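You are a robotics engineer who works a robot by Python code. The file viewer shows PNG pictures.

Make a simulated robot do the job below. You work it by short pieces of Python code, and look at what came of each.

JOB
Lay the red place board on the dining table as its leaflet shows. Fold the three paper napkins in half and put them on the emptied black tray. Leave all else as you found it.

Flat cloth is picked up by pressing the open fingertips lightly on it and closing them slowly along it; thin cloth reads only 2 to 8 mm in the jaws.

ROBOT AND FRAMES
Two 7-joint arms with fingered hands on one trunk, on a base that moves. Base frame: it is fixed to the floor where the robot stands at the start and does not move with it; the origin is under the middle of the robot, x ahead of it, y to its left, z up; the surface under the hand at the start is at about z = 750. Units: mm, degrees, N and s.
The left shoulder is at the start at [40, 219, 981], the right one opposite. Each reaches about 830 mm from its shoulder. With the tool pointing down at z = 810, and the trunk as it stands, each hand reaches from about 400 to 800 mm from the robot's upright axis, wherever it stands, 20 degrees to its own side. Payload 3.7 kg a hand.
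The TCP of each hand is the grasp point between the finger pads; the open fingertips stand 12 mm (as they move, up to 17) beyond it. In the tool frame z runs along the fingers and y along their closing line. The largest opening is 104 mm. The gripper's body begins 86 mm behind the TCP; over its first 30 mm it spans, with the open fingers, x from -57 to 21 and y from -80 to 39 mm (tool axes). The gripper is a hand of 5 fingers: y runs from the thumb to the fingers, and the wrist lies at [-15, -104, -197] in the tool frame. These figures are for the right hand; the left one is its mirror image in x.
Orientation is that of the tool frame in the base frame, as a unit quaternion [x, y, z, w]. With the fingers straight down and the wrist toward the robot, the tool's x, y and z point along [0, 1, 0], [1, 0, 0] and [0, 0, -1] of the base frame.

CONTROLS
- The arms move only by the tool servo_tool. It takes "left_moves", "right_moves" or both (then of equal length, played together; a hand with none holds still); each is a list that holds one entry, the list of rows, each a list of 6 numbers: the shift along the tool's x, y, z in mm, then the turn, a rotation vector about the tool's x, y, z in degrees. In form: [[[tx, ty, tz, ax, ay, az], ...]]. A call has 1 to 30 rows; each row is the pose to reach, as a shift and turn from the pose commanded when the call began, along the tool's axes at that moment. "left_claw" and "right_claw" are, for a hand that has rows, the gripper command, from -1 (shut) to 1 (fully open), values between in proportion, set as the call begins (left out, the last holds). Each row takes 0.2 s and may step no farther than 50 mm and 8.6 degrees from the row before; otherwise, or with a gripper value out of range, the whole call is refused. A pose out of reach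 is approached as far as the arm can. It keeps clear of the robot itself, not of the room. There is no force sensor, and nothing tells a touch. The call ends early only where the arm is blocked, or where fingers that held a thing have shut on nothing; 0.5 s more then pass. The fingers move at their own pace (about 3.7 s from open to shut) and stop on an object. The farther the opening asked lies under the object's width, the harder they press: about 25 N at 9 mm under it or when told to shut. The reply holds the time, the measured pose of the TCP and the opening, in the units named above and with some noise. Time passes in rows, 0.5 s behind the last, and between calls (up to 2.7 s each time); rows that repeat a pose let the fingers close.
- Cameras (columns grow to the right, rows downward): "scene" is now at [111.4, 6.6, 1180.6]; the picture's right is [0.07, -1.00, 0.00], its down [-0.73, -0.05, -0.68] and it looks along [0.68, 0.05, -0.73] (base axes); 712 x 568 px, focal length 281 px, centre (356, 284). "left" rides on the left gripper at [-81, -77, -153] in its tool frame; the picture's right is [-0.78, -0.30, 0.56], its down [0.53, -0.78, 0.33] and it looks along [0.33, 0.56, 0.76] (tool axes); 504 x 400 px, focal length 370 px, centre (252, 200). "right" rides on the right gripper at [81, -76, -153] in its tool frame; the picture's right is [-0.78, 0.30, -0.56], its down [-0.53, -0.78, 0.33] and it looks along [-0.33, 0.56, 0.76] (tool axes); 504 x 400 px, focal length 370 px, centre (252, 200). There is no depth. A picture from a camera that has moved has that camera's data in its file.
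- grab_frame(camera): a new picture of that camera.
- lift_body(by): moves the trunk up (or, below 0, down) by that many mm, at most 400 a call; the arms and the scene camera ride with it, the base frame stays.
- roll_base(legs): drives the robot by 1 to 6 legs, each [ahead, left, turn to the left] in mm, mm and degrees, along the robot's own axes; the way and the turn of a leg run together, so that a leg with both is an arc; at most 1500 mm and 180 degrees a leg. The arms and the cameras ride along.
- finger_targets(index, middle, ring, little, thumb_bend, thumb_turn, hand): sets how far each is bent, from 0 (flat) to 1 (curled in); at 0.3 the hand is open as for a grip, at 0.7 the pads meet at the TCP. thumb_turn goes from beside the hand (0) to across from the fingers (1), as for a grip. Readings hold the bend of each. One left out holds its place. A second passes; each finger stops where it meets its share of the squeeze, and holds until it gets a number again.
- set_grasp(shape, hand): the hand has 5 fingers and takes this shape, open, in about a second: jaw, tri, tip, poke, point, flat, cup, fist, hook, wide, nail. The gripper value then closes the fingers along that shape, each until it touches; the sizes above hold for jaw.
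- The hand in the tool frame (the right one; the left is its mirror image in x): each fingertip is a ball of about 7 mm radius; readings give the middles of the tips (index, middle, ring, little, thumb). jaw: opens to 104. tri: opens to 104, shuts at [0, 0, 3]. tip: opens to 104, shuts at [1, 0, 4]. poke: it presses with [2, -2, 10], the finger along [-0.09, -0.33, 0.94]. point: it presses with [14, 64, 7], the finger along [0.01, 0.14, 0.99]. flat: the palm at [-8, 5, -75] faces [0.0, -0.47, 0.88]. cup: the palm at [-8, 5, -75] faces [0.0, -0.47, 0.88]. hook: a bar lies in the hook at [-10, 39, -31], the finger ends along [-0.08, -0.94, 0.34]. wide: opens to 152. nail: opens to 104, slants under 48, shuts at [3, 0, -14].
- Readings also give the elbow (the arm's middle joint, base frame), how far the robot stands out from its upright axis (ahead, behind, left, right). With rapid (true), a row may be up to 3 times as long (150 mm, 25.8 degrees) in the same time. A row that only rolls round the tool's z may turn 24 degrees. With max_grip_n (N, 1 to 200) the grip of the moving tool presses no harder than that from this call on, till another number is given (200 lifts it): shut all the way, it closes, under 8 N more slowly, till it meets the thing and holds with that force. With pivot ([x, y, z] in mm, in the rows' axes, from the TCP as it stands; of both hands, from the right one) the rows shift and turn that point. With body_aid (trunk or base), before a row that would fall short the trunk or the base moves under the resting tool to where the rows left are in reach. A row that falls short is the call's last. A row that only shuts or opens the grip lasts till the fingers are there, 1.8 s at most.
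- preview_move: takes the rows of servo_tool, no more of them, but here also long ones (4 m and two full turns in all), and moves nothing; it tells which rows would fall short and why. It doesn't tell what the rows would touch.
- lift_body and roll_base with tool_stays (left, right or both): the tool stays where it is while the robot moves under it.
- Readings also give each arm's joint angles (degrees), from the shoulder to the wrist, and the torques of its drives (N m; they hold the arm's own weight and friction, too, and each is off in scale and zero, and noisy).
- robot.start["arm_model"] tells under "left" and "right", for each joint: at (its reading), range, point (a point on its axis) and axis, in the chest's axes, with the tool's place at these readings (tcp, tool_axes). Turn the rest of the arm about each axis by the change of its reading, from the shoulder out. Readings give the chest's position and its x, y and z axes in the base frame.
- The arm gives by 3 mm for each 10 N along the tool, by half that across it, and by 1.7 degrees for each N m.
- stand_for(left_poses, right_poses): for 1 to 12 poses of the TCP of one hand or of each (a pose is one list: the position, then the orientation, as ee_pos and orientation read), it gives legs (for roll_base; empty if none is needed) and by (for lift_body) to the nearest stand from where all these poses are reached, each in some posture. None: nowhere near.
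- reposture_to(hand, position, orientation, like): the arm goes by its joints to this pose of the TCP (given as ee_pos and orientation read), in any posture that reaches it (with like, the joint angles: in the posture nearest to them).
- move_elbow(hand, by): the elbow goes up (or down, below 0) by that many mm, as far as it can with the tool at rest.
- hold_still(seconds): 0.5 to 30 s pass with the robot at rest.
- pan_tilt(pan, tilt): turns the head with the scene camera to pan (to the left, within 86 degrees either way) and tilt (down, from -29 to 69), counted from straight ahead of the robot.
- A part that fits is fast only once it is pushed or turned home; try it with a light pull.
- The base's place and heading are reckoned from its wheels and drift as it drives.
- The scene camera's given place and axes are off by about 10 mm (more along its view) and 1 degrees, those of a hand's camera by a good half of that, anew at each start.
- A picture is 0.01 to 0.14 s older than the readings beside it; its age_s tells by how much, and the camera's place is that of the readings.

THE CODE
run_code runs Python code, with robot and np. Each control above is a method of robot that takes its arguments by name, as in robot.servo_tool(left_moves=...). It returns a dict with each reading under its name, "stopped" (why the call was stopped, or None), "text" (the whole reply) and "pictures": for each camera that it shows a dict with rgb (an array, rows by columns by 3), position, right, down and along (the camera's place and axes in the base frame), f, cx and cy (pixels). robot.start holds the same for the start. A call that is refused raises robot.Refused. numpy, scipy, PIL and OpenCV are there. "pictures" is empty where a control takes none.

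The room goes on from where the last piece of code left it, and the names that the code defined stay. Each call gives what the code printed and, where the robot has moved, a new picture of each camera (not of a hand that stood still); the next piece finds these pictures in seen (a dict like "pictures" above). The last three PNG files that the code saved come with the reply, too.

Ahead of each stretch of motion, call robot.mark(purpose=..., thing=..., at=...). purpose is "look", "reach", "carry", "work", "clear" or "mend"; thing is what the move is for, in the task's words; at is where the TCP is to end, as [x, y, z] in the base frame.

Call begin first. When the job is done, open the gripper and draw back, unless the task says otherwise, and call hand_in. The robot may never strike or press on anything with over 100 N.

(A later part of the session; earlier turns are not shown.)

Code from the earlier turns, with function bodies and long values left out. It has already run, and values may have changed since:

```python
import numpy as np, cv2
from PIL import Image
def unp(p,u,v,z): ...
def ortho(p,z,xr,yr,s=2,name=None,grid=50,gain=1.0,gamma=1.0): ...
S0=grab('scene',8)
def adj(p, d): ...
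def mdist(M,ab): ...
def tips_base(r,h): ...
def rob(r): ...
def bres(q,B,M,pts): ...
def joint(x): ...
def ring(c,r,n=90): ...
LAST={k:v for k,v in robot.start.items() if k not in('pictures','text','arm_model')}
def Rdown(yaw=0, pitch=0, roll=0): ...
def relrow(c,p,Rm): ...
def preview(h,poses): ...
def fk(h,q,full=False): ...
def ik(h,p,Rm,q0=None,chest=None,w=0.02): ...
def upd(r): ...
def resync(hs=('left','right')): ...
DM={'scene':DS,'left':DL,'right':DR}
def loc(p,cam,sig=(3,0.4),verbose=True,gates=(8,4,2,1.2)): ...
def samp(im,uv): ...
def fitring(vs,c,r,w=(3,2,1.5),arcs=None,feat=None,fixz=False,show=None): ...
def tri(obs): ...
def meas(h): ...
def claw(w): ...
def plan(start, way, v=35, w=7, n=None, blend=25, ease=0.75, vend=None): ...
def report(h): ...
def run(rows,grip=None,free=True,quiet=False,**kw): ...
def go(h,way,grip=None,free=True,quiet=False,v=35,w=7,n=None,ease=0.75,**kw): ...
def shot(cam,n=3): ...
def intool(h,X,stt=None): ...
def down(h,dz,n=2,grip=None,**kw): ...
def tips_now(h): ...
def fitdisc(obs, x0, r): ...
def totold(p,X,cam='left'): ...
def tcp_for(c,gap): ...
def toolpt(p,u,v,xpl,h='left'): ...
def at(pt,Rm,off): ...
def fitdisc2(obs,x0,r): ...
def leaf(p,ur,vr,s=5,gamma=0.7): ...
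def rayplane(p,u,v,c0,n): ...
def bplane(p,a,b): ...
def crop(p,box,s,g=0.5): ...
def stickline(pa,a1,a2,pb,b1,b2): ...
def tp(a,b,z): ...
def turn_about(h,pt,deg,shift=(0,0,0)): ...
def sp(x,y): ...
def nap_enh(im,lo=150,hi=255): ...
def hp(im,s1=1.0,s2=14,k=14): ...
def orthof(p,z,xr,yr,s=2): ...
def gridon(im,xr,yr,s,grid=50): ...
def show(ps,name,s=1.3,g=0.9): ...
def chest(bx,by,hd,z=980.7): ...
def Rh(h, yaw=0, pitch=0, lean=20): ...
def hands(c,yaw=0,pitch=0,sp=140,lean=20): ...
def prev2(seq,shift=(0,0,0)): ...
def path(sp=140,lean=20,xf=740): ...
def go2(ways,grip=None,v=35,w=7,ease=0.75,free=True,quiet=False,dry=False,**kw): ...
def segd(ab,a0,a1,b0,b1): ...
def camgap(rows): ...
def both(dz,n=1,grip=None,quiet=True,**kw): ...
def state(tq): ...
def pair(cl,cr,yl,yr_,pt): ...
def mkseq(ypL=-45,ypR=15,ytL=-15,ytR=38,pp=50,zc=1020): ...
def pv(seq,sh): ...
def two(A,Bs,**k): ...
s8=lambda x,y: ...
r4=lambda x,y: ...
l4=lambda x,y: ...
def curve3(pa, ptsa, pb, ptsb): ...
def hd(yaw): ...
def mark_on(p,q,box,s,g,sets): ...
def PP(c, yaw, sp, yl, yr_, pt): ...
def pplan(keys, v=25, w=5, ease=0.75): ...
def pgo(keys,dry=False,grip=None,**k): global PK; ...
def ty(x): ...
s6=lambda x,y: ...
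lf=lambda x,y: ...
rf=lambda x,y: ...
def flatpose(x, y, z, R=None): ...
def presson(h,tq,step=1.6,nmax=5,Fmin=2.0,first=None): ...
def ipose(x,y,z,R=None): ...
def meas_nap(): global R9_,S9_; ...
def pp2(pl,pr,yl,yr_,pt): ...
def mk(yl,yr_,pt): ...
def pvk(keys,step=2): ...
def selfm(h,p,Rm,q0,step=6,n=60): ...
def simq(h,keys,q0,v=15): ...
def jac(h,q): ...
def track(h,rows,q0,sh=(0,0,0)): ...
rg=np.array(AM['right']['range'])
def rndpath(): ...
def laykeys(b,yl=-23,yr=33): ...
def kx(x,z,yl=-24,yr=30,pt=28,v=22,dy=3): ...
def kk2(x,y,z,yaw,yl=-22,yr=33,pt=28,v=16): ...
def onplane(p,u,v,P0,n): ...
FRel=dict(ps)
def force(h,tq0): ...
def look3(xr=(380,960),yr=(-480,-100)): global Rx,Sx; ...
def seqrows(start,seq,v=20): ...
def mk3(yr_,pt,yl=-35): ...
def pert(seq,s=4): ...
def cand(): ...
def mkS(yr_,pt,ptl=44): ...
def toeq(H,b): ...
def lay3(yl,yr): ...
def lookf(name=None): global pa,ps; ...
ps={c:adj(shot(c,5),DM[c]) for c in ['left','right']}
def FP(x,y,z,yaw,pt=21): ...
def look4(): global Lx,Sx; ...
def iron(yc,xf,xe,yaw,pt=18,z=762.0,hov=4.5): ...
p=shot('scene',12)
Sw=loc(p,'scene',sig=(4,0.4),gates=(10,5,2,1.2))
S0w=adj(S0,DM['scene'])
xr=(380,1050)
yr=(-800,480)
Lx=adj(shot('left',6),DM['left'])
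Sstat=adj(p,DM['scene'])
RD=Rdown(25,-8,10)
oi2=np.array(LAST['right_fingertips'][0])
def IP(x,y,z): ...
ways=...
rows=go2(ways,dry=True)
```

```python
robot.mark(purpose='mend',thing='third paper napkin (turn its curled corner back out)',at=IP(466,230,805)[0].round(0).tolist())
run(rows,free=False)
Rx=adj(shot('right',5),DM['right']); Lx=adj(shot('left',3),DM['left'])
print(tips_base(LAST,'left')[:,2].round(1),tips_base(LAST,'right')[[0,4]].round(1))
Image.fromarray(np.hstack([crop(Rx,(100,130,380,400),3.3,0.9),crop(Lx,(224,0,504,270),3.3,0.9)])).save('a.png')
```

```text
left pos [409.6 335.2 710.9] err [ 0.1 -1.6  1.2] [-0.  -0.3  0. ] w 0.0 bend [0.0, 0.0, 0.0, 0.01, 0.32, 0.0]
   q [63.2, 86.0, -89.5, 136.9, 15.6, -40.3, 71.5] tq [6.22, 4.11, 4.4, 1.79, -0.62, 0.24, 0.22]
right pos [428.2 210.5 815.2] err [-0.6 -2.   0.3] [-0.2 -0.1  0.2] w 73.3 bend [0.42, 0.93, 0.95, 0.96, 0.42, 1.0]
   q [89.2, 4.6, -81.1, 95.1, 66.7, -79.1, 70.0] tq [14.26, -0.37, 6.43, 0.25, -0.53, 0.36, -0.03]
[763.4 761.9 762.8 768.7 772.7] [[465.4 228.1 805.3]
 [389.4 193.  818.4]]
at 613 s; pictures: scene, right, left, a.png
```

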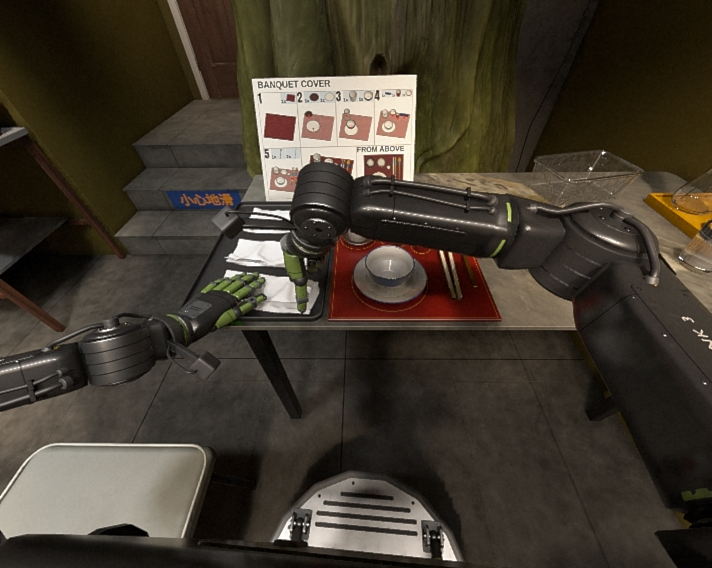

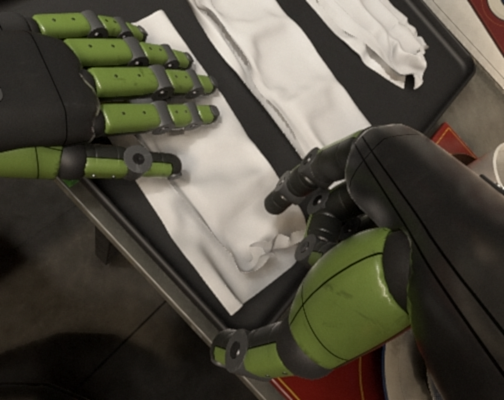

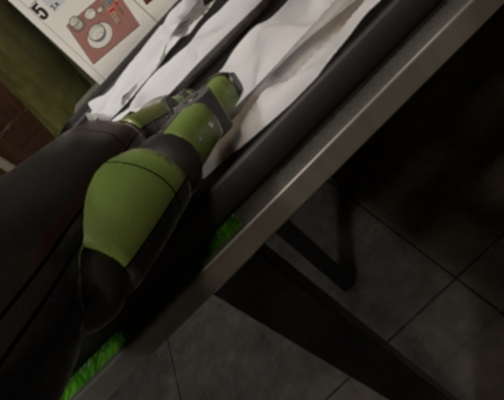

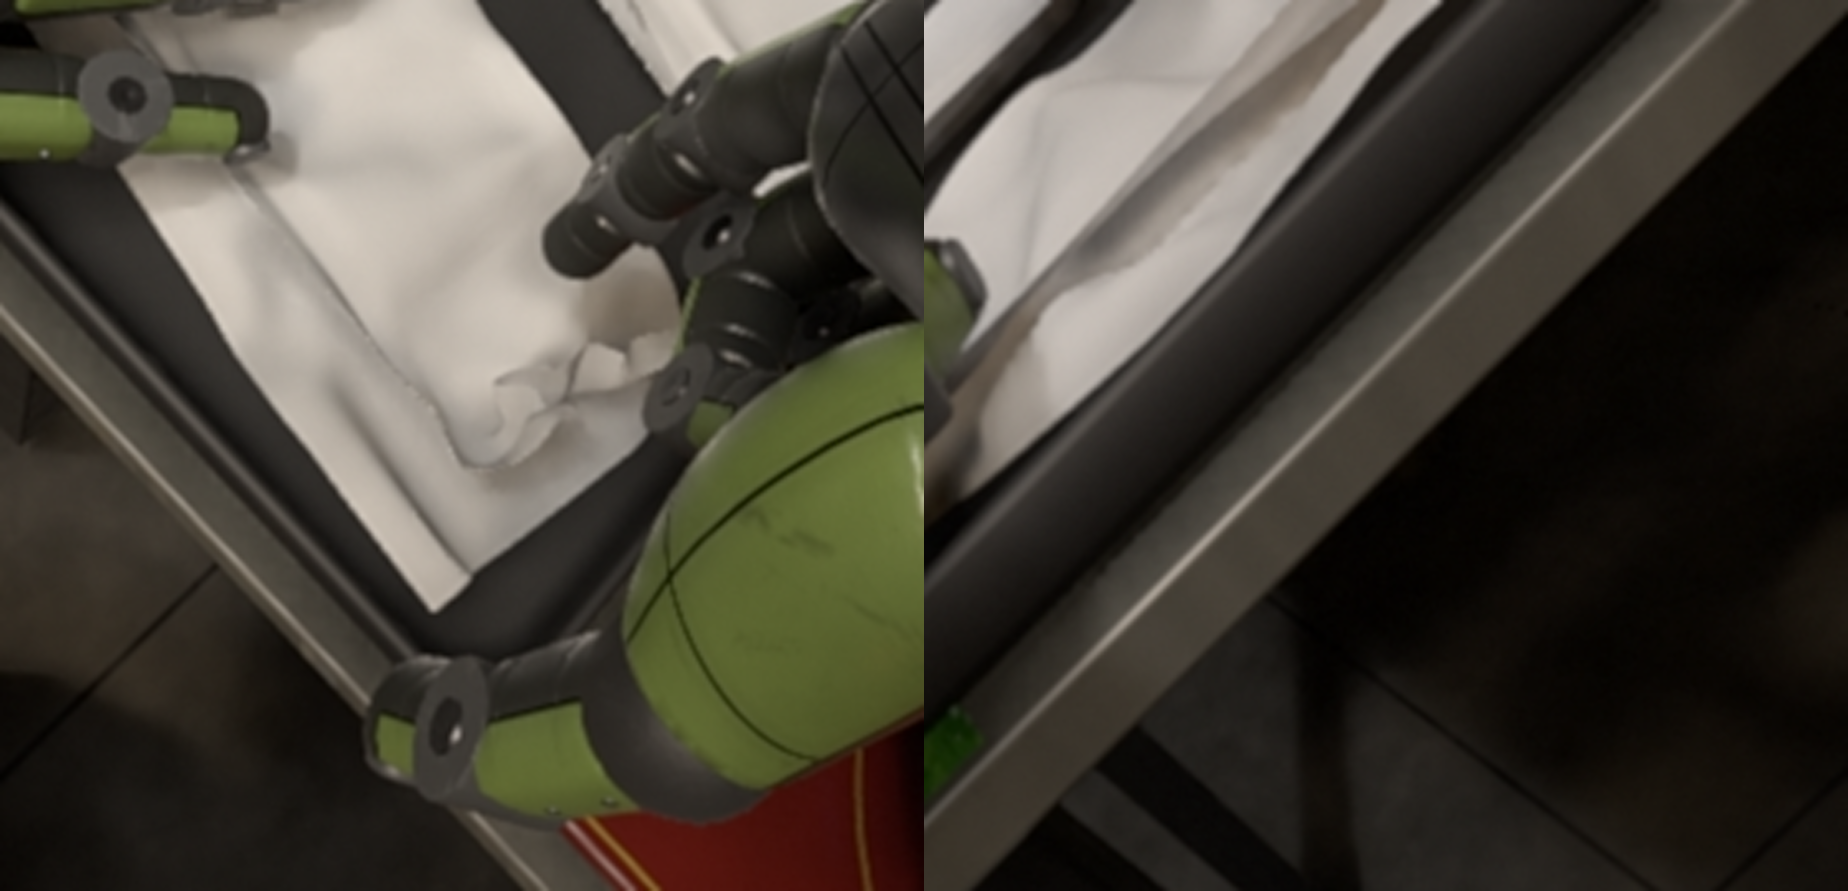

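```python
def rc(u,v): return (100+u/3.3,130+v/3.3)
def sc(u,v): return (200+u/12,200+v/12)
for nm,a,b in [('corner',rc(496,379),sc(1208,1150)),('peak',rc(588,342),sc(1268,1065)),('base',rc(470,465),sc(1265,1238)),('lower corner',rc(435,612),sc(1307,1360)),('lower kink',rc(472,578),sc(1312,1310))]:
    X,e=tri([(Rx,*a),(Sstat,*b)]); print(nm,X.round(1),e)
Image.fromarray(np.hstack([crop(Rx,(215,215,315,320),9,1.6),cv2.resize(ortho(Rx,765,(395,520),(160,280),7.5,gamma=1.5,grid=25),(907,945))])).save('a.png')
```

```text
corner [454.9 213.2 761.8] [array([ 0.5, -0. ]), array([-0.1,  0.1])]
peak [475.9 206.9 761.2] [array([-1.3,  0.1]), array([ 0.3, -0.4])]
base [442.  202.4 755.1] [array([1.4, 0. ]), array([-0.4,  0.4])]
lower corner [414.9 188.2 761.2] [array([-0.7, -0. ]), array([ 0.2, -0.2])]
lower kink [423.6 188.6 763.1] [array([-1.4,  0. ]), array([ 0.3, -0.3])]
at 613 s; pictures: a.png
```

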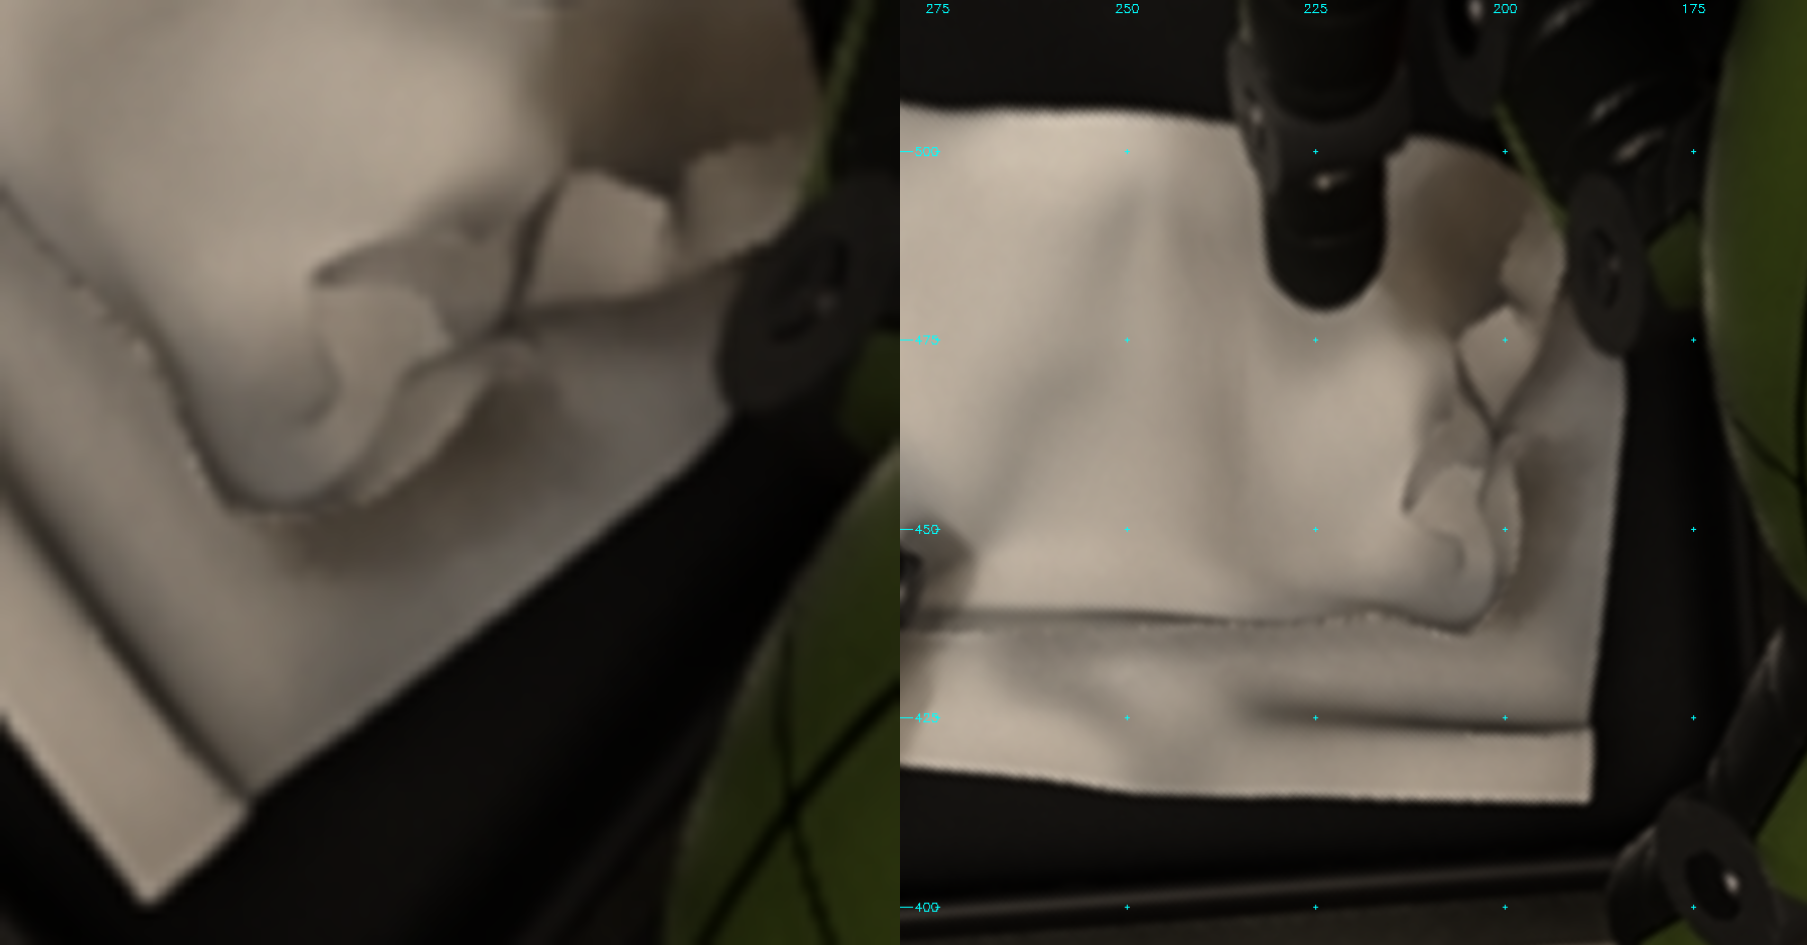

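```python
tq=list(LAST['right_joint torques'])
robot.mark(purpose='mend',thing='third paper napkin (turn its curled corner back out)',at=IP(433,191,769)[0].round(0).tolist())
go('right',[IP(464,232,769)+(10,)],free=False,ease=0.6); print(force('right',tq).round(1),tips_base(LAST,'right')[0].round(1))
R1x=adj(shot('right',2),DM['right'])
Image.fromarray(crop(R1x,(170,150,350,330),5,1.0)).save('a.png')
```

```text
right pos [425.8 212.4 779.1] err [-1.  -2.1  0.2] [-0.2 -0.1  0.2] w 73.3 bend [0.42, 0.93, 0.95, 0.96, 0.42, 1.0]
   q [85.5, 4.6, -83.9, 95.8, 62.5, -76.7, 71.4] tq [14.24, -1.03, 6.42, 0.49, -0.47, 0.29, -0.05]
[ 0.5  0.3 -0.2] [463.  230.  769.2]
at 615 s; pictures: scene, right, a.png
```

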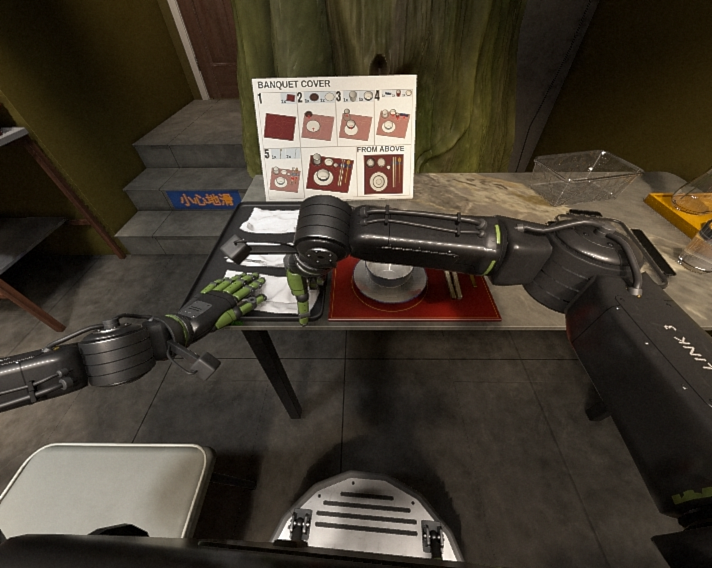

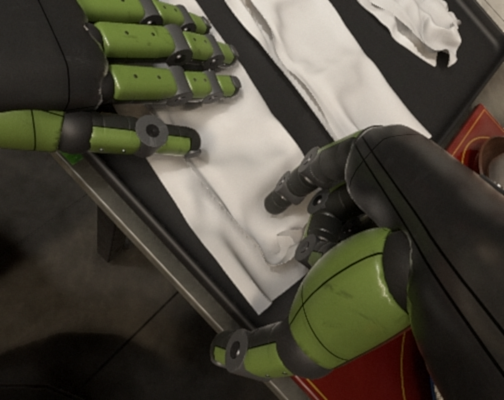

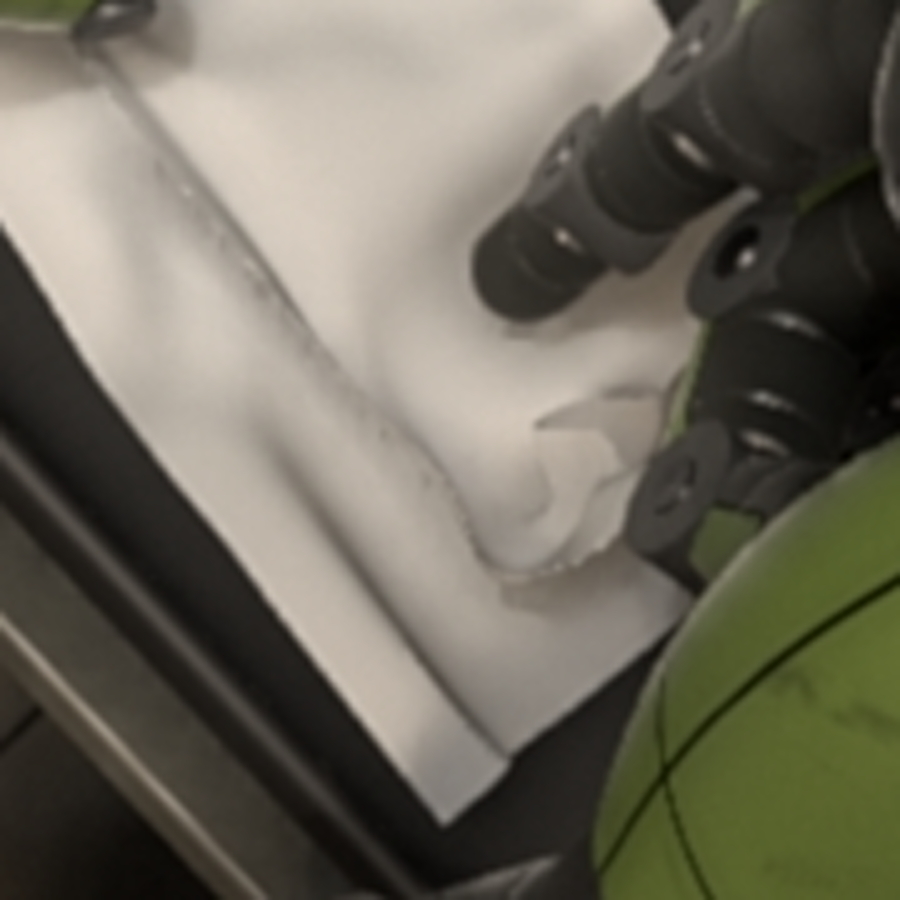

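```python
print(tri([(Rx,250.3,244.8),(R1x,277.6,235.6)]),tri([(Rx,*rc(435,612)),(R1x,170+445/5,150+827/5)]))
go('right',[IP(458,225,767.5)+(5,),IP(436,192,767.5)+(7,),IP(434,191,775)+(6,),IP(440,200,810)+(14,)],free=False,ease=0.5)
Rx2=adj(shot('right',4),DM['right'])
Image.fromarray(np.hstack([crop(Rx2,(190,170,330,310),6.5,1.4),cv2.resize(ortho(Rx2,765,(395,520),(160,280),7.5,gamma=1.5,grid=25),(874,910))])).save('a.png')
```

```text
(array([456.97311982, 212.22049779, 755.8327704 ]), [array([0.3, 0.9]), array([-0.3, -1. ])]) (array([414.66752107, 187.73632932, 762.01740063]), [array([-0. ,  0.8]), array([-0. , -0.9])])
right pos [402.1 180.4 820.3] err [-0.7 -2.1  0.4] [-0.2 -0.1  0.2] w 73.3 bend [0.42, 0.93, 0.95, 0.96, 0.42, 1.0]
   q [89.9, 10.0, -80.8, 105.0, 67.6, -81.1, 74.3] tq [13.89, -0.8, 6.55, 0.08, -0.61, 0.38, -0.05]
at 618 s; pictures: scene, right, a.png
```

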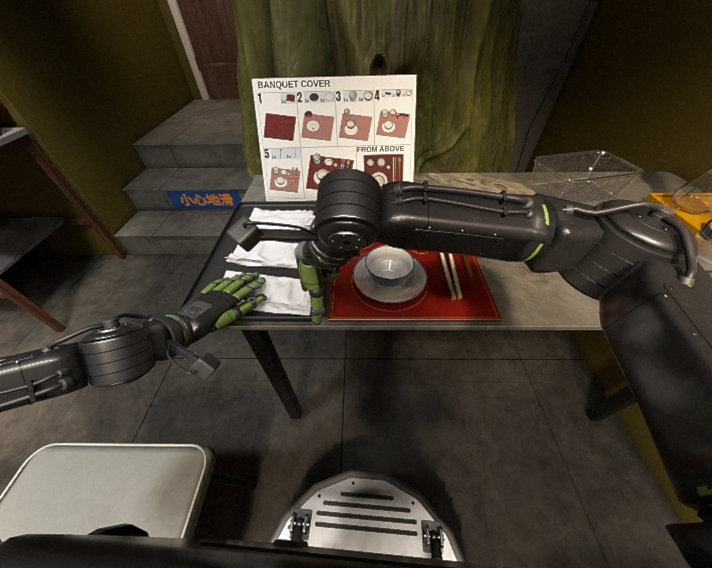

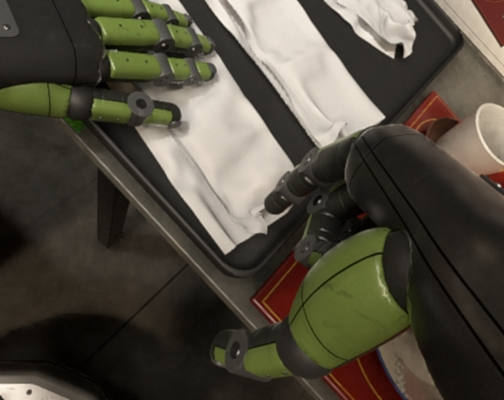

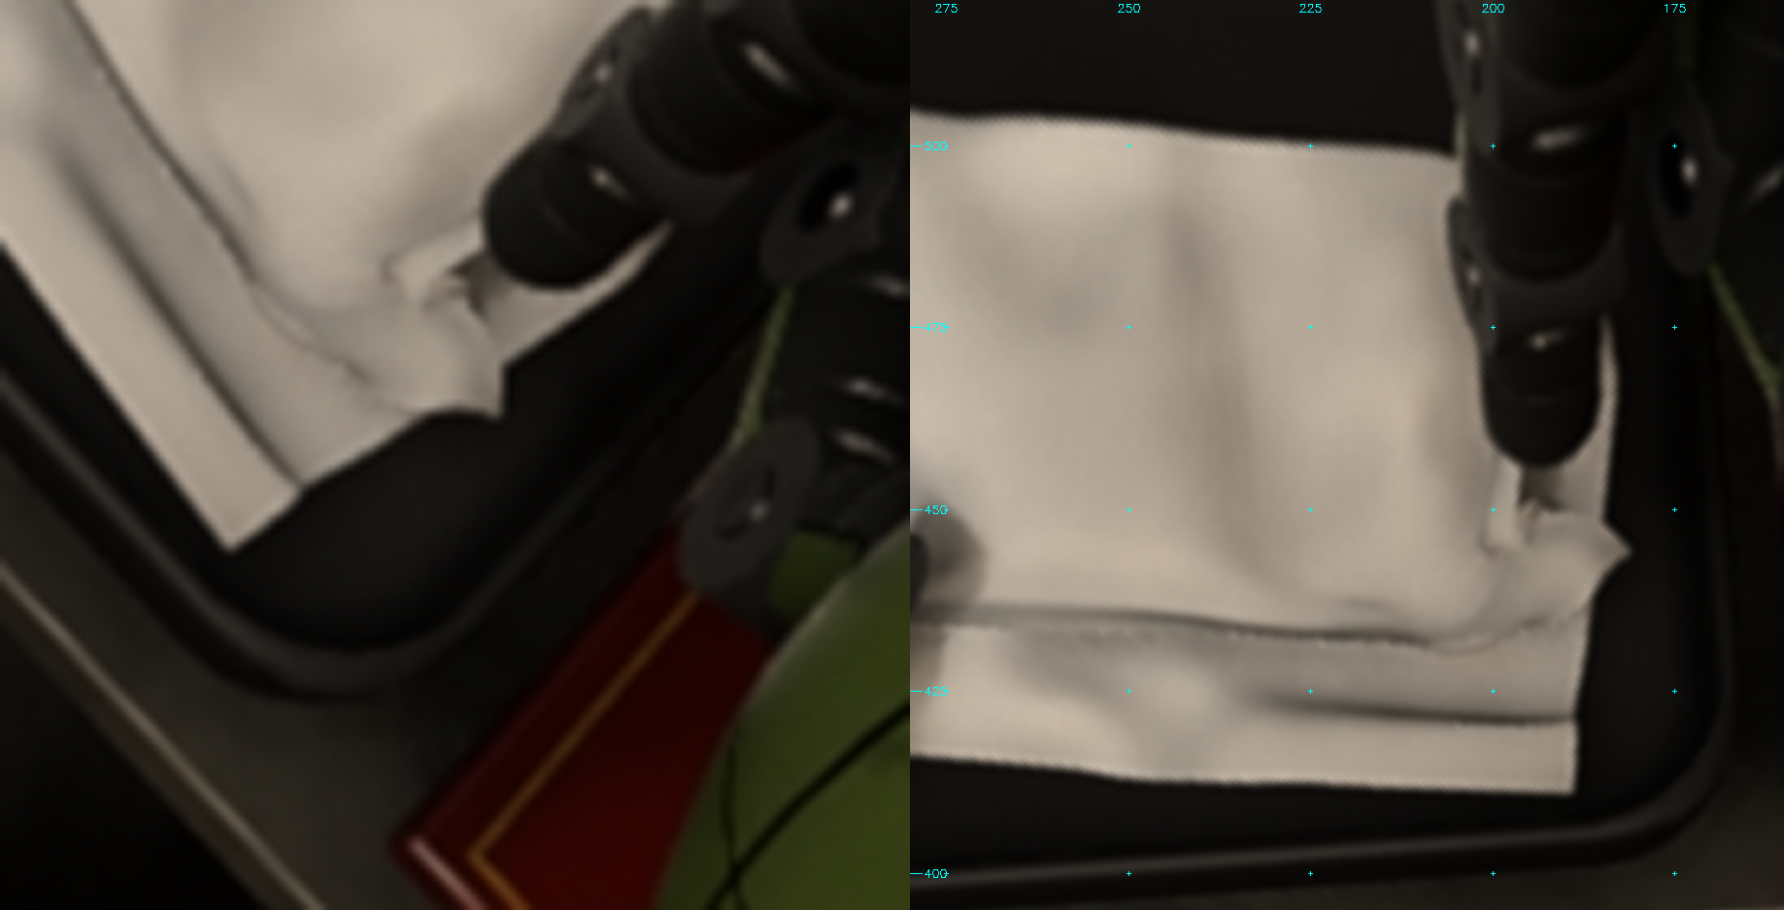

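```python
robot.mark(purpose='work',thing='third paper napkin (smooth its right corner)',at=IP(428,191,767)[0].round(0).tolist())
go('right',[IP(466,193,790)+(14,),IP(465,192,767)+(9,),IP(428,191,767)+(8,),IP(426,191,776)+(6,),IP(436,200,815)+(15,)],free=False,ease=0.5)
Rx2=adj(shot('right',4),DM['right'])
Image.fromarray(np.hstack([crop(Rx2,(190,170,330,310),6.5,1.4),cv2.resize(ortho(Rx2,765,(395,520),(160,280),7.5,gamma=1.5,grid=25),(874,910))])).save('a.png')
```

```text
right pos [397.7 180.9 824.7] err [-1.1 -1.6 -0.2] [-0.2 -0.1  0.2] w 73.3 bend [0.42, 0.93, 0.95, 0.96, 0.42, 1.0]
   q [89.9, 9.8, -79.8, 105.7, 67.7, -82.2, 74.7] tq [14.34, -0.22, 6.33, -0.07, -0.44, 0.34, -0.01]
at 621 s; pictures: scene, right, a.png
```

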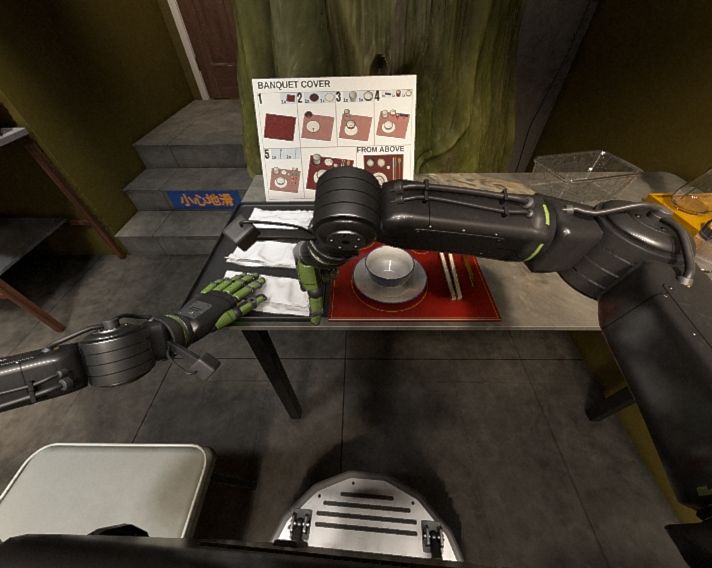

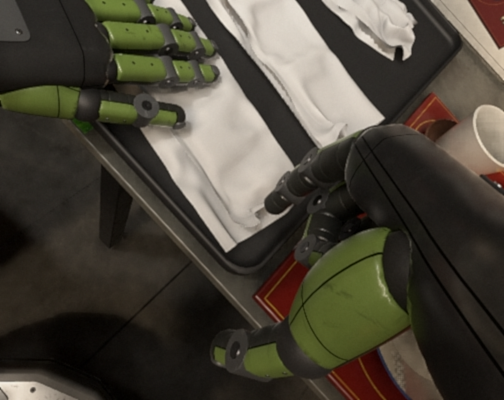

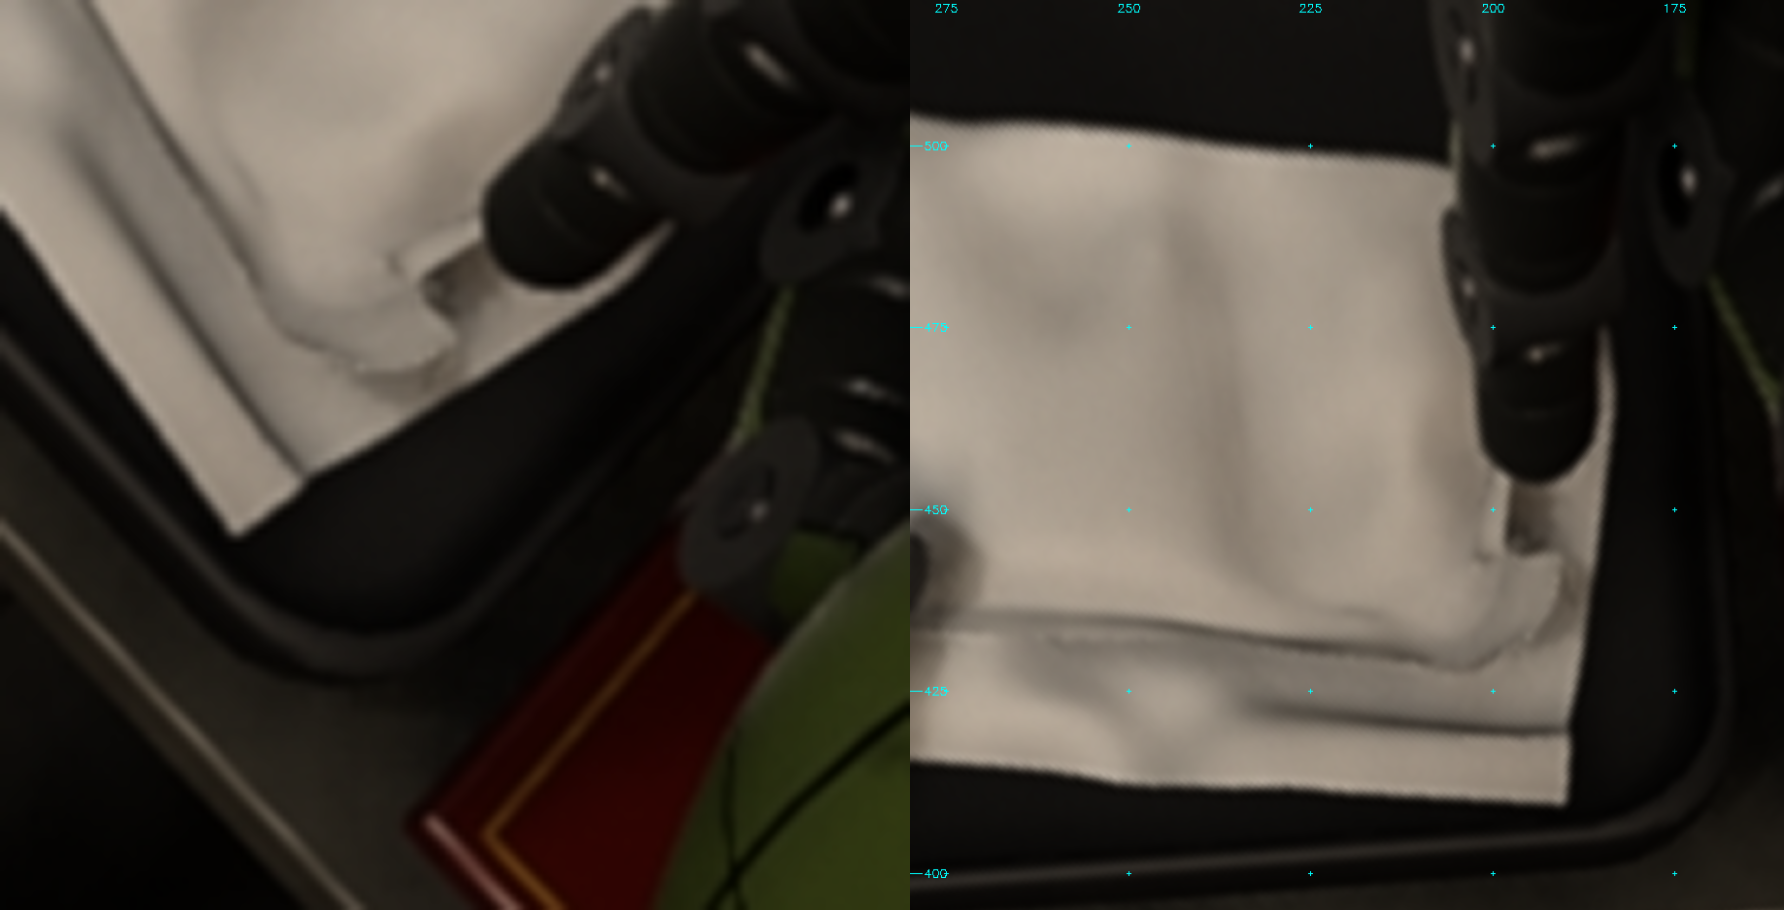

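```python
ways={'left':[FP(505,338,790,-14,17)+(12,),FP(490,400,860,-20,14)+(28,),FP(470,470,900,-24,12)+(32,)],
      'right':[(np.array([400,140,885.]),Rdown(22,0,7),28),(np.array([400,-20,910.]),Rdown(16,8,3),40),(np.array([400,-200,910.]),Rdown(8,12,0),40)]}
rows=go2(ways,dry=True); print(camgap(rows))
robot.mark(purpose='clear',thing='paper napkins and place board',at=[400,-200,910])
r=run(rows,{'right':1.0})
p=shot('scene',12); Sw=loc(p,'scene',sig=(4,0.4),gates=(10,5,2,1.2))
Image.fromarray(np.hstack([crop(p,(165,70,515,335),3.4,0.95),cv2.resize(ortho(Sw,758,(380,800),(150,460),2,gamma=1.2),(665,901))])).save('final1.png')
```

```text
13 ['every row is in reach']
198.089612098215
left pos [374.2 483.  855.6] err [-0.4 -2.2 -0.2] [-0.1  0.1 -0.1] w 0.0 bend [0.0, 0.01, 0.0, 0.01, 0.32, 0.0]
   q [83.0, 108.0, -74.4, 118.9, 109.1, -49.3, -16.9] tq [3.58, 1.22, 6.0, -1.38, 0.15, 1.03, 0.19]
right pos [ 399.1 -201.7  910.7] err [-0.9 -1.7  0.7] [ 0.1 -0.   0.1] w 96.3 bend [0.31, 0.93, 0.95, 0.96, 0.34, 0.97]
   q [91.8, 82.9, -64.3, 138.5, 74.0, -75.4, 50.3] tq [5.52, -1.57, 5.24, -2.14, -0.8, 0.48, 0.01]
scene 260 0.32 [ 2.62 -1.17 -0.91 -0.19  0.2   0.09]
at 632 s; pictures: scene, right, left, final1.png
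```

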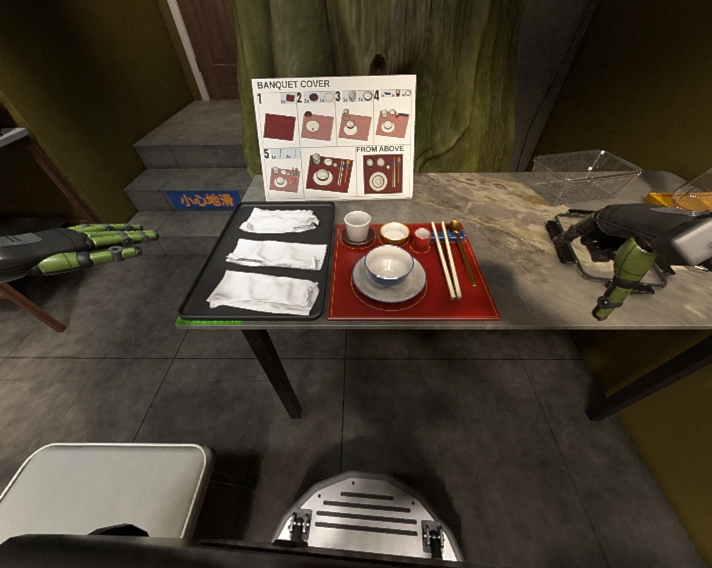

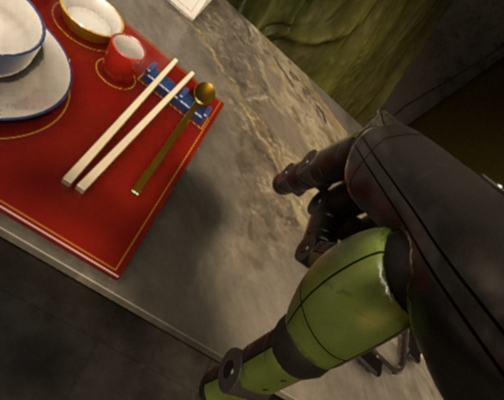

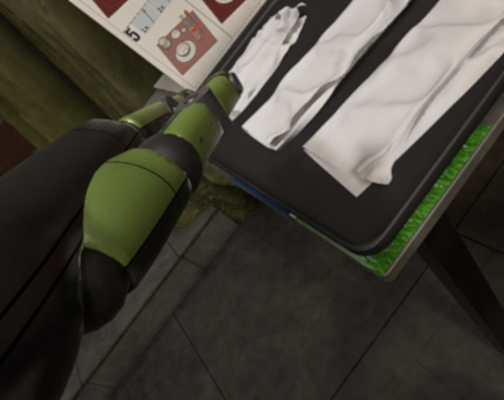

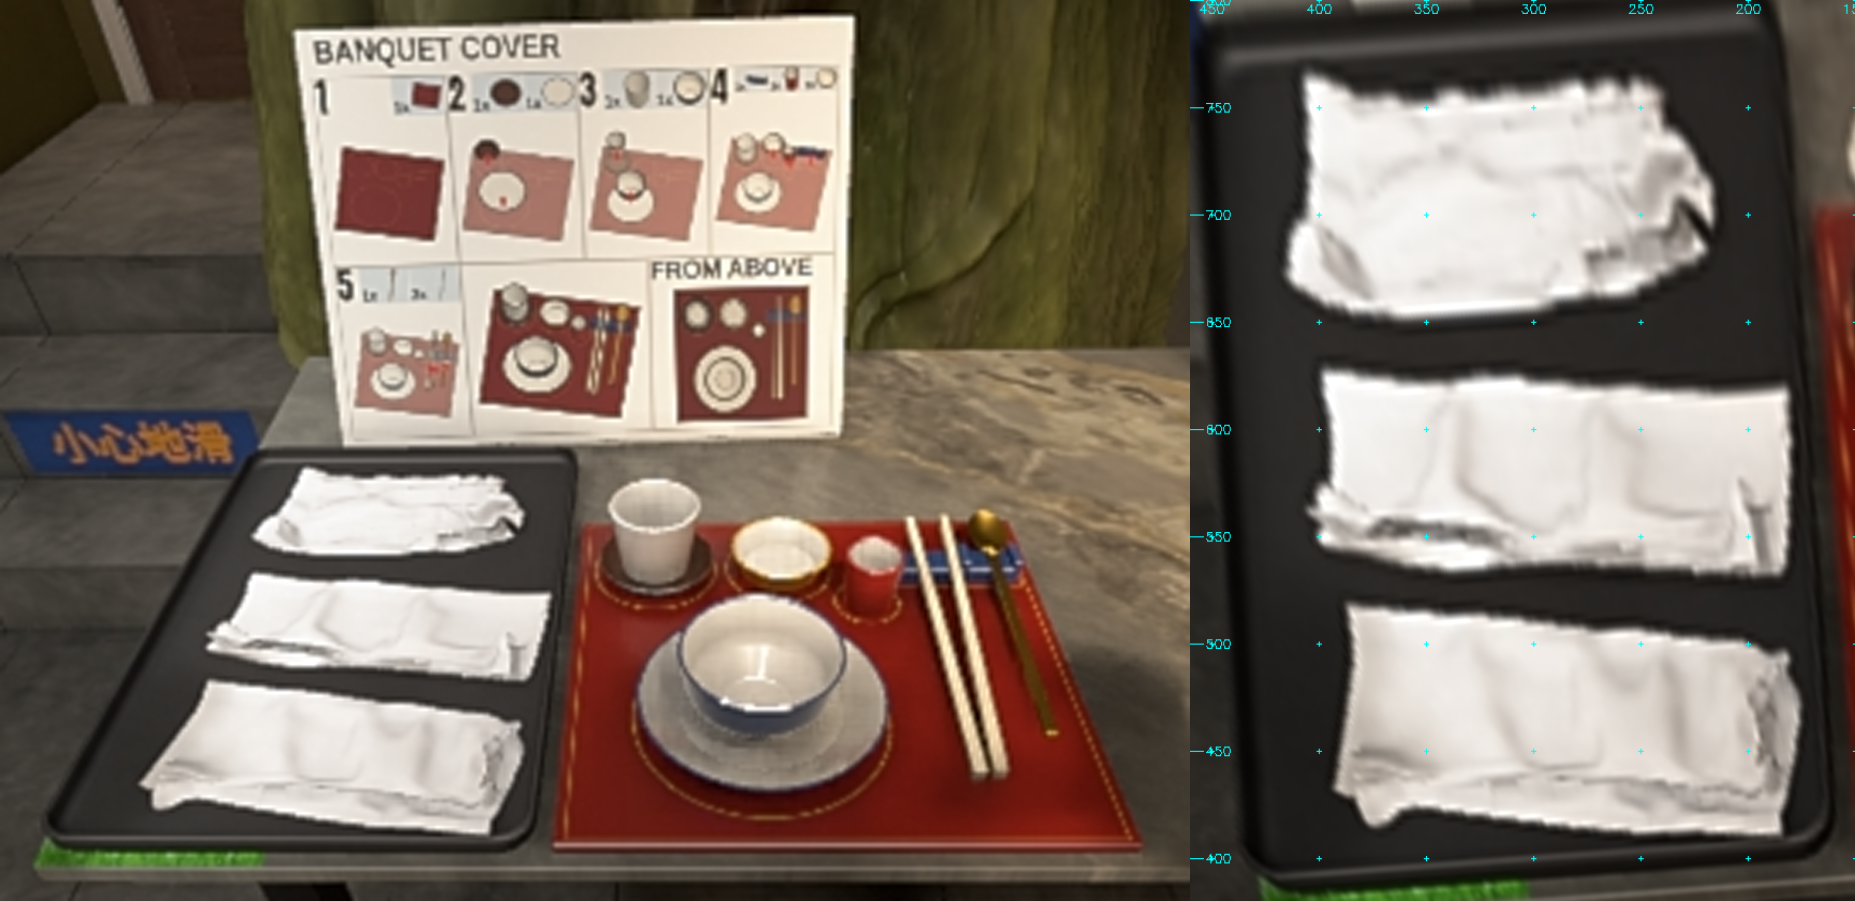

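Request:
hand_in()

```text
Handed in.
```

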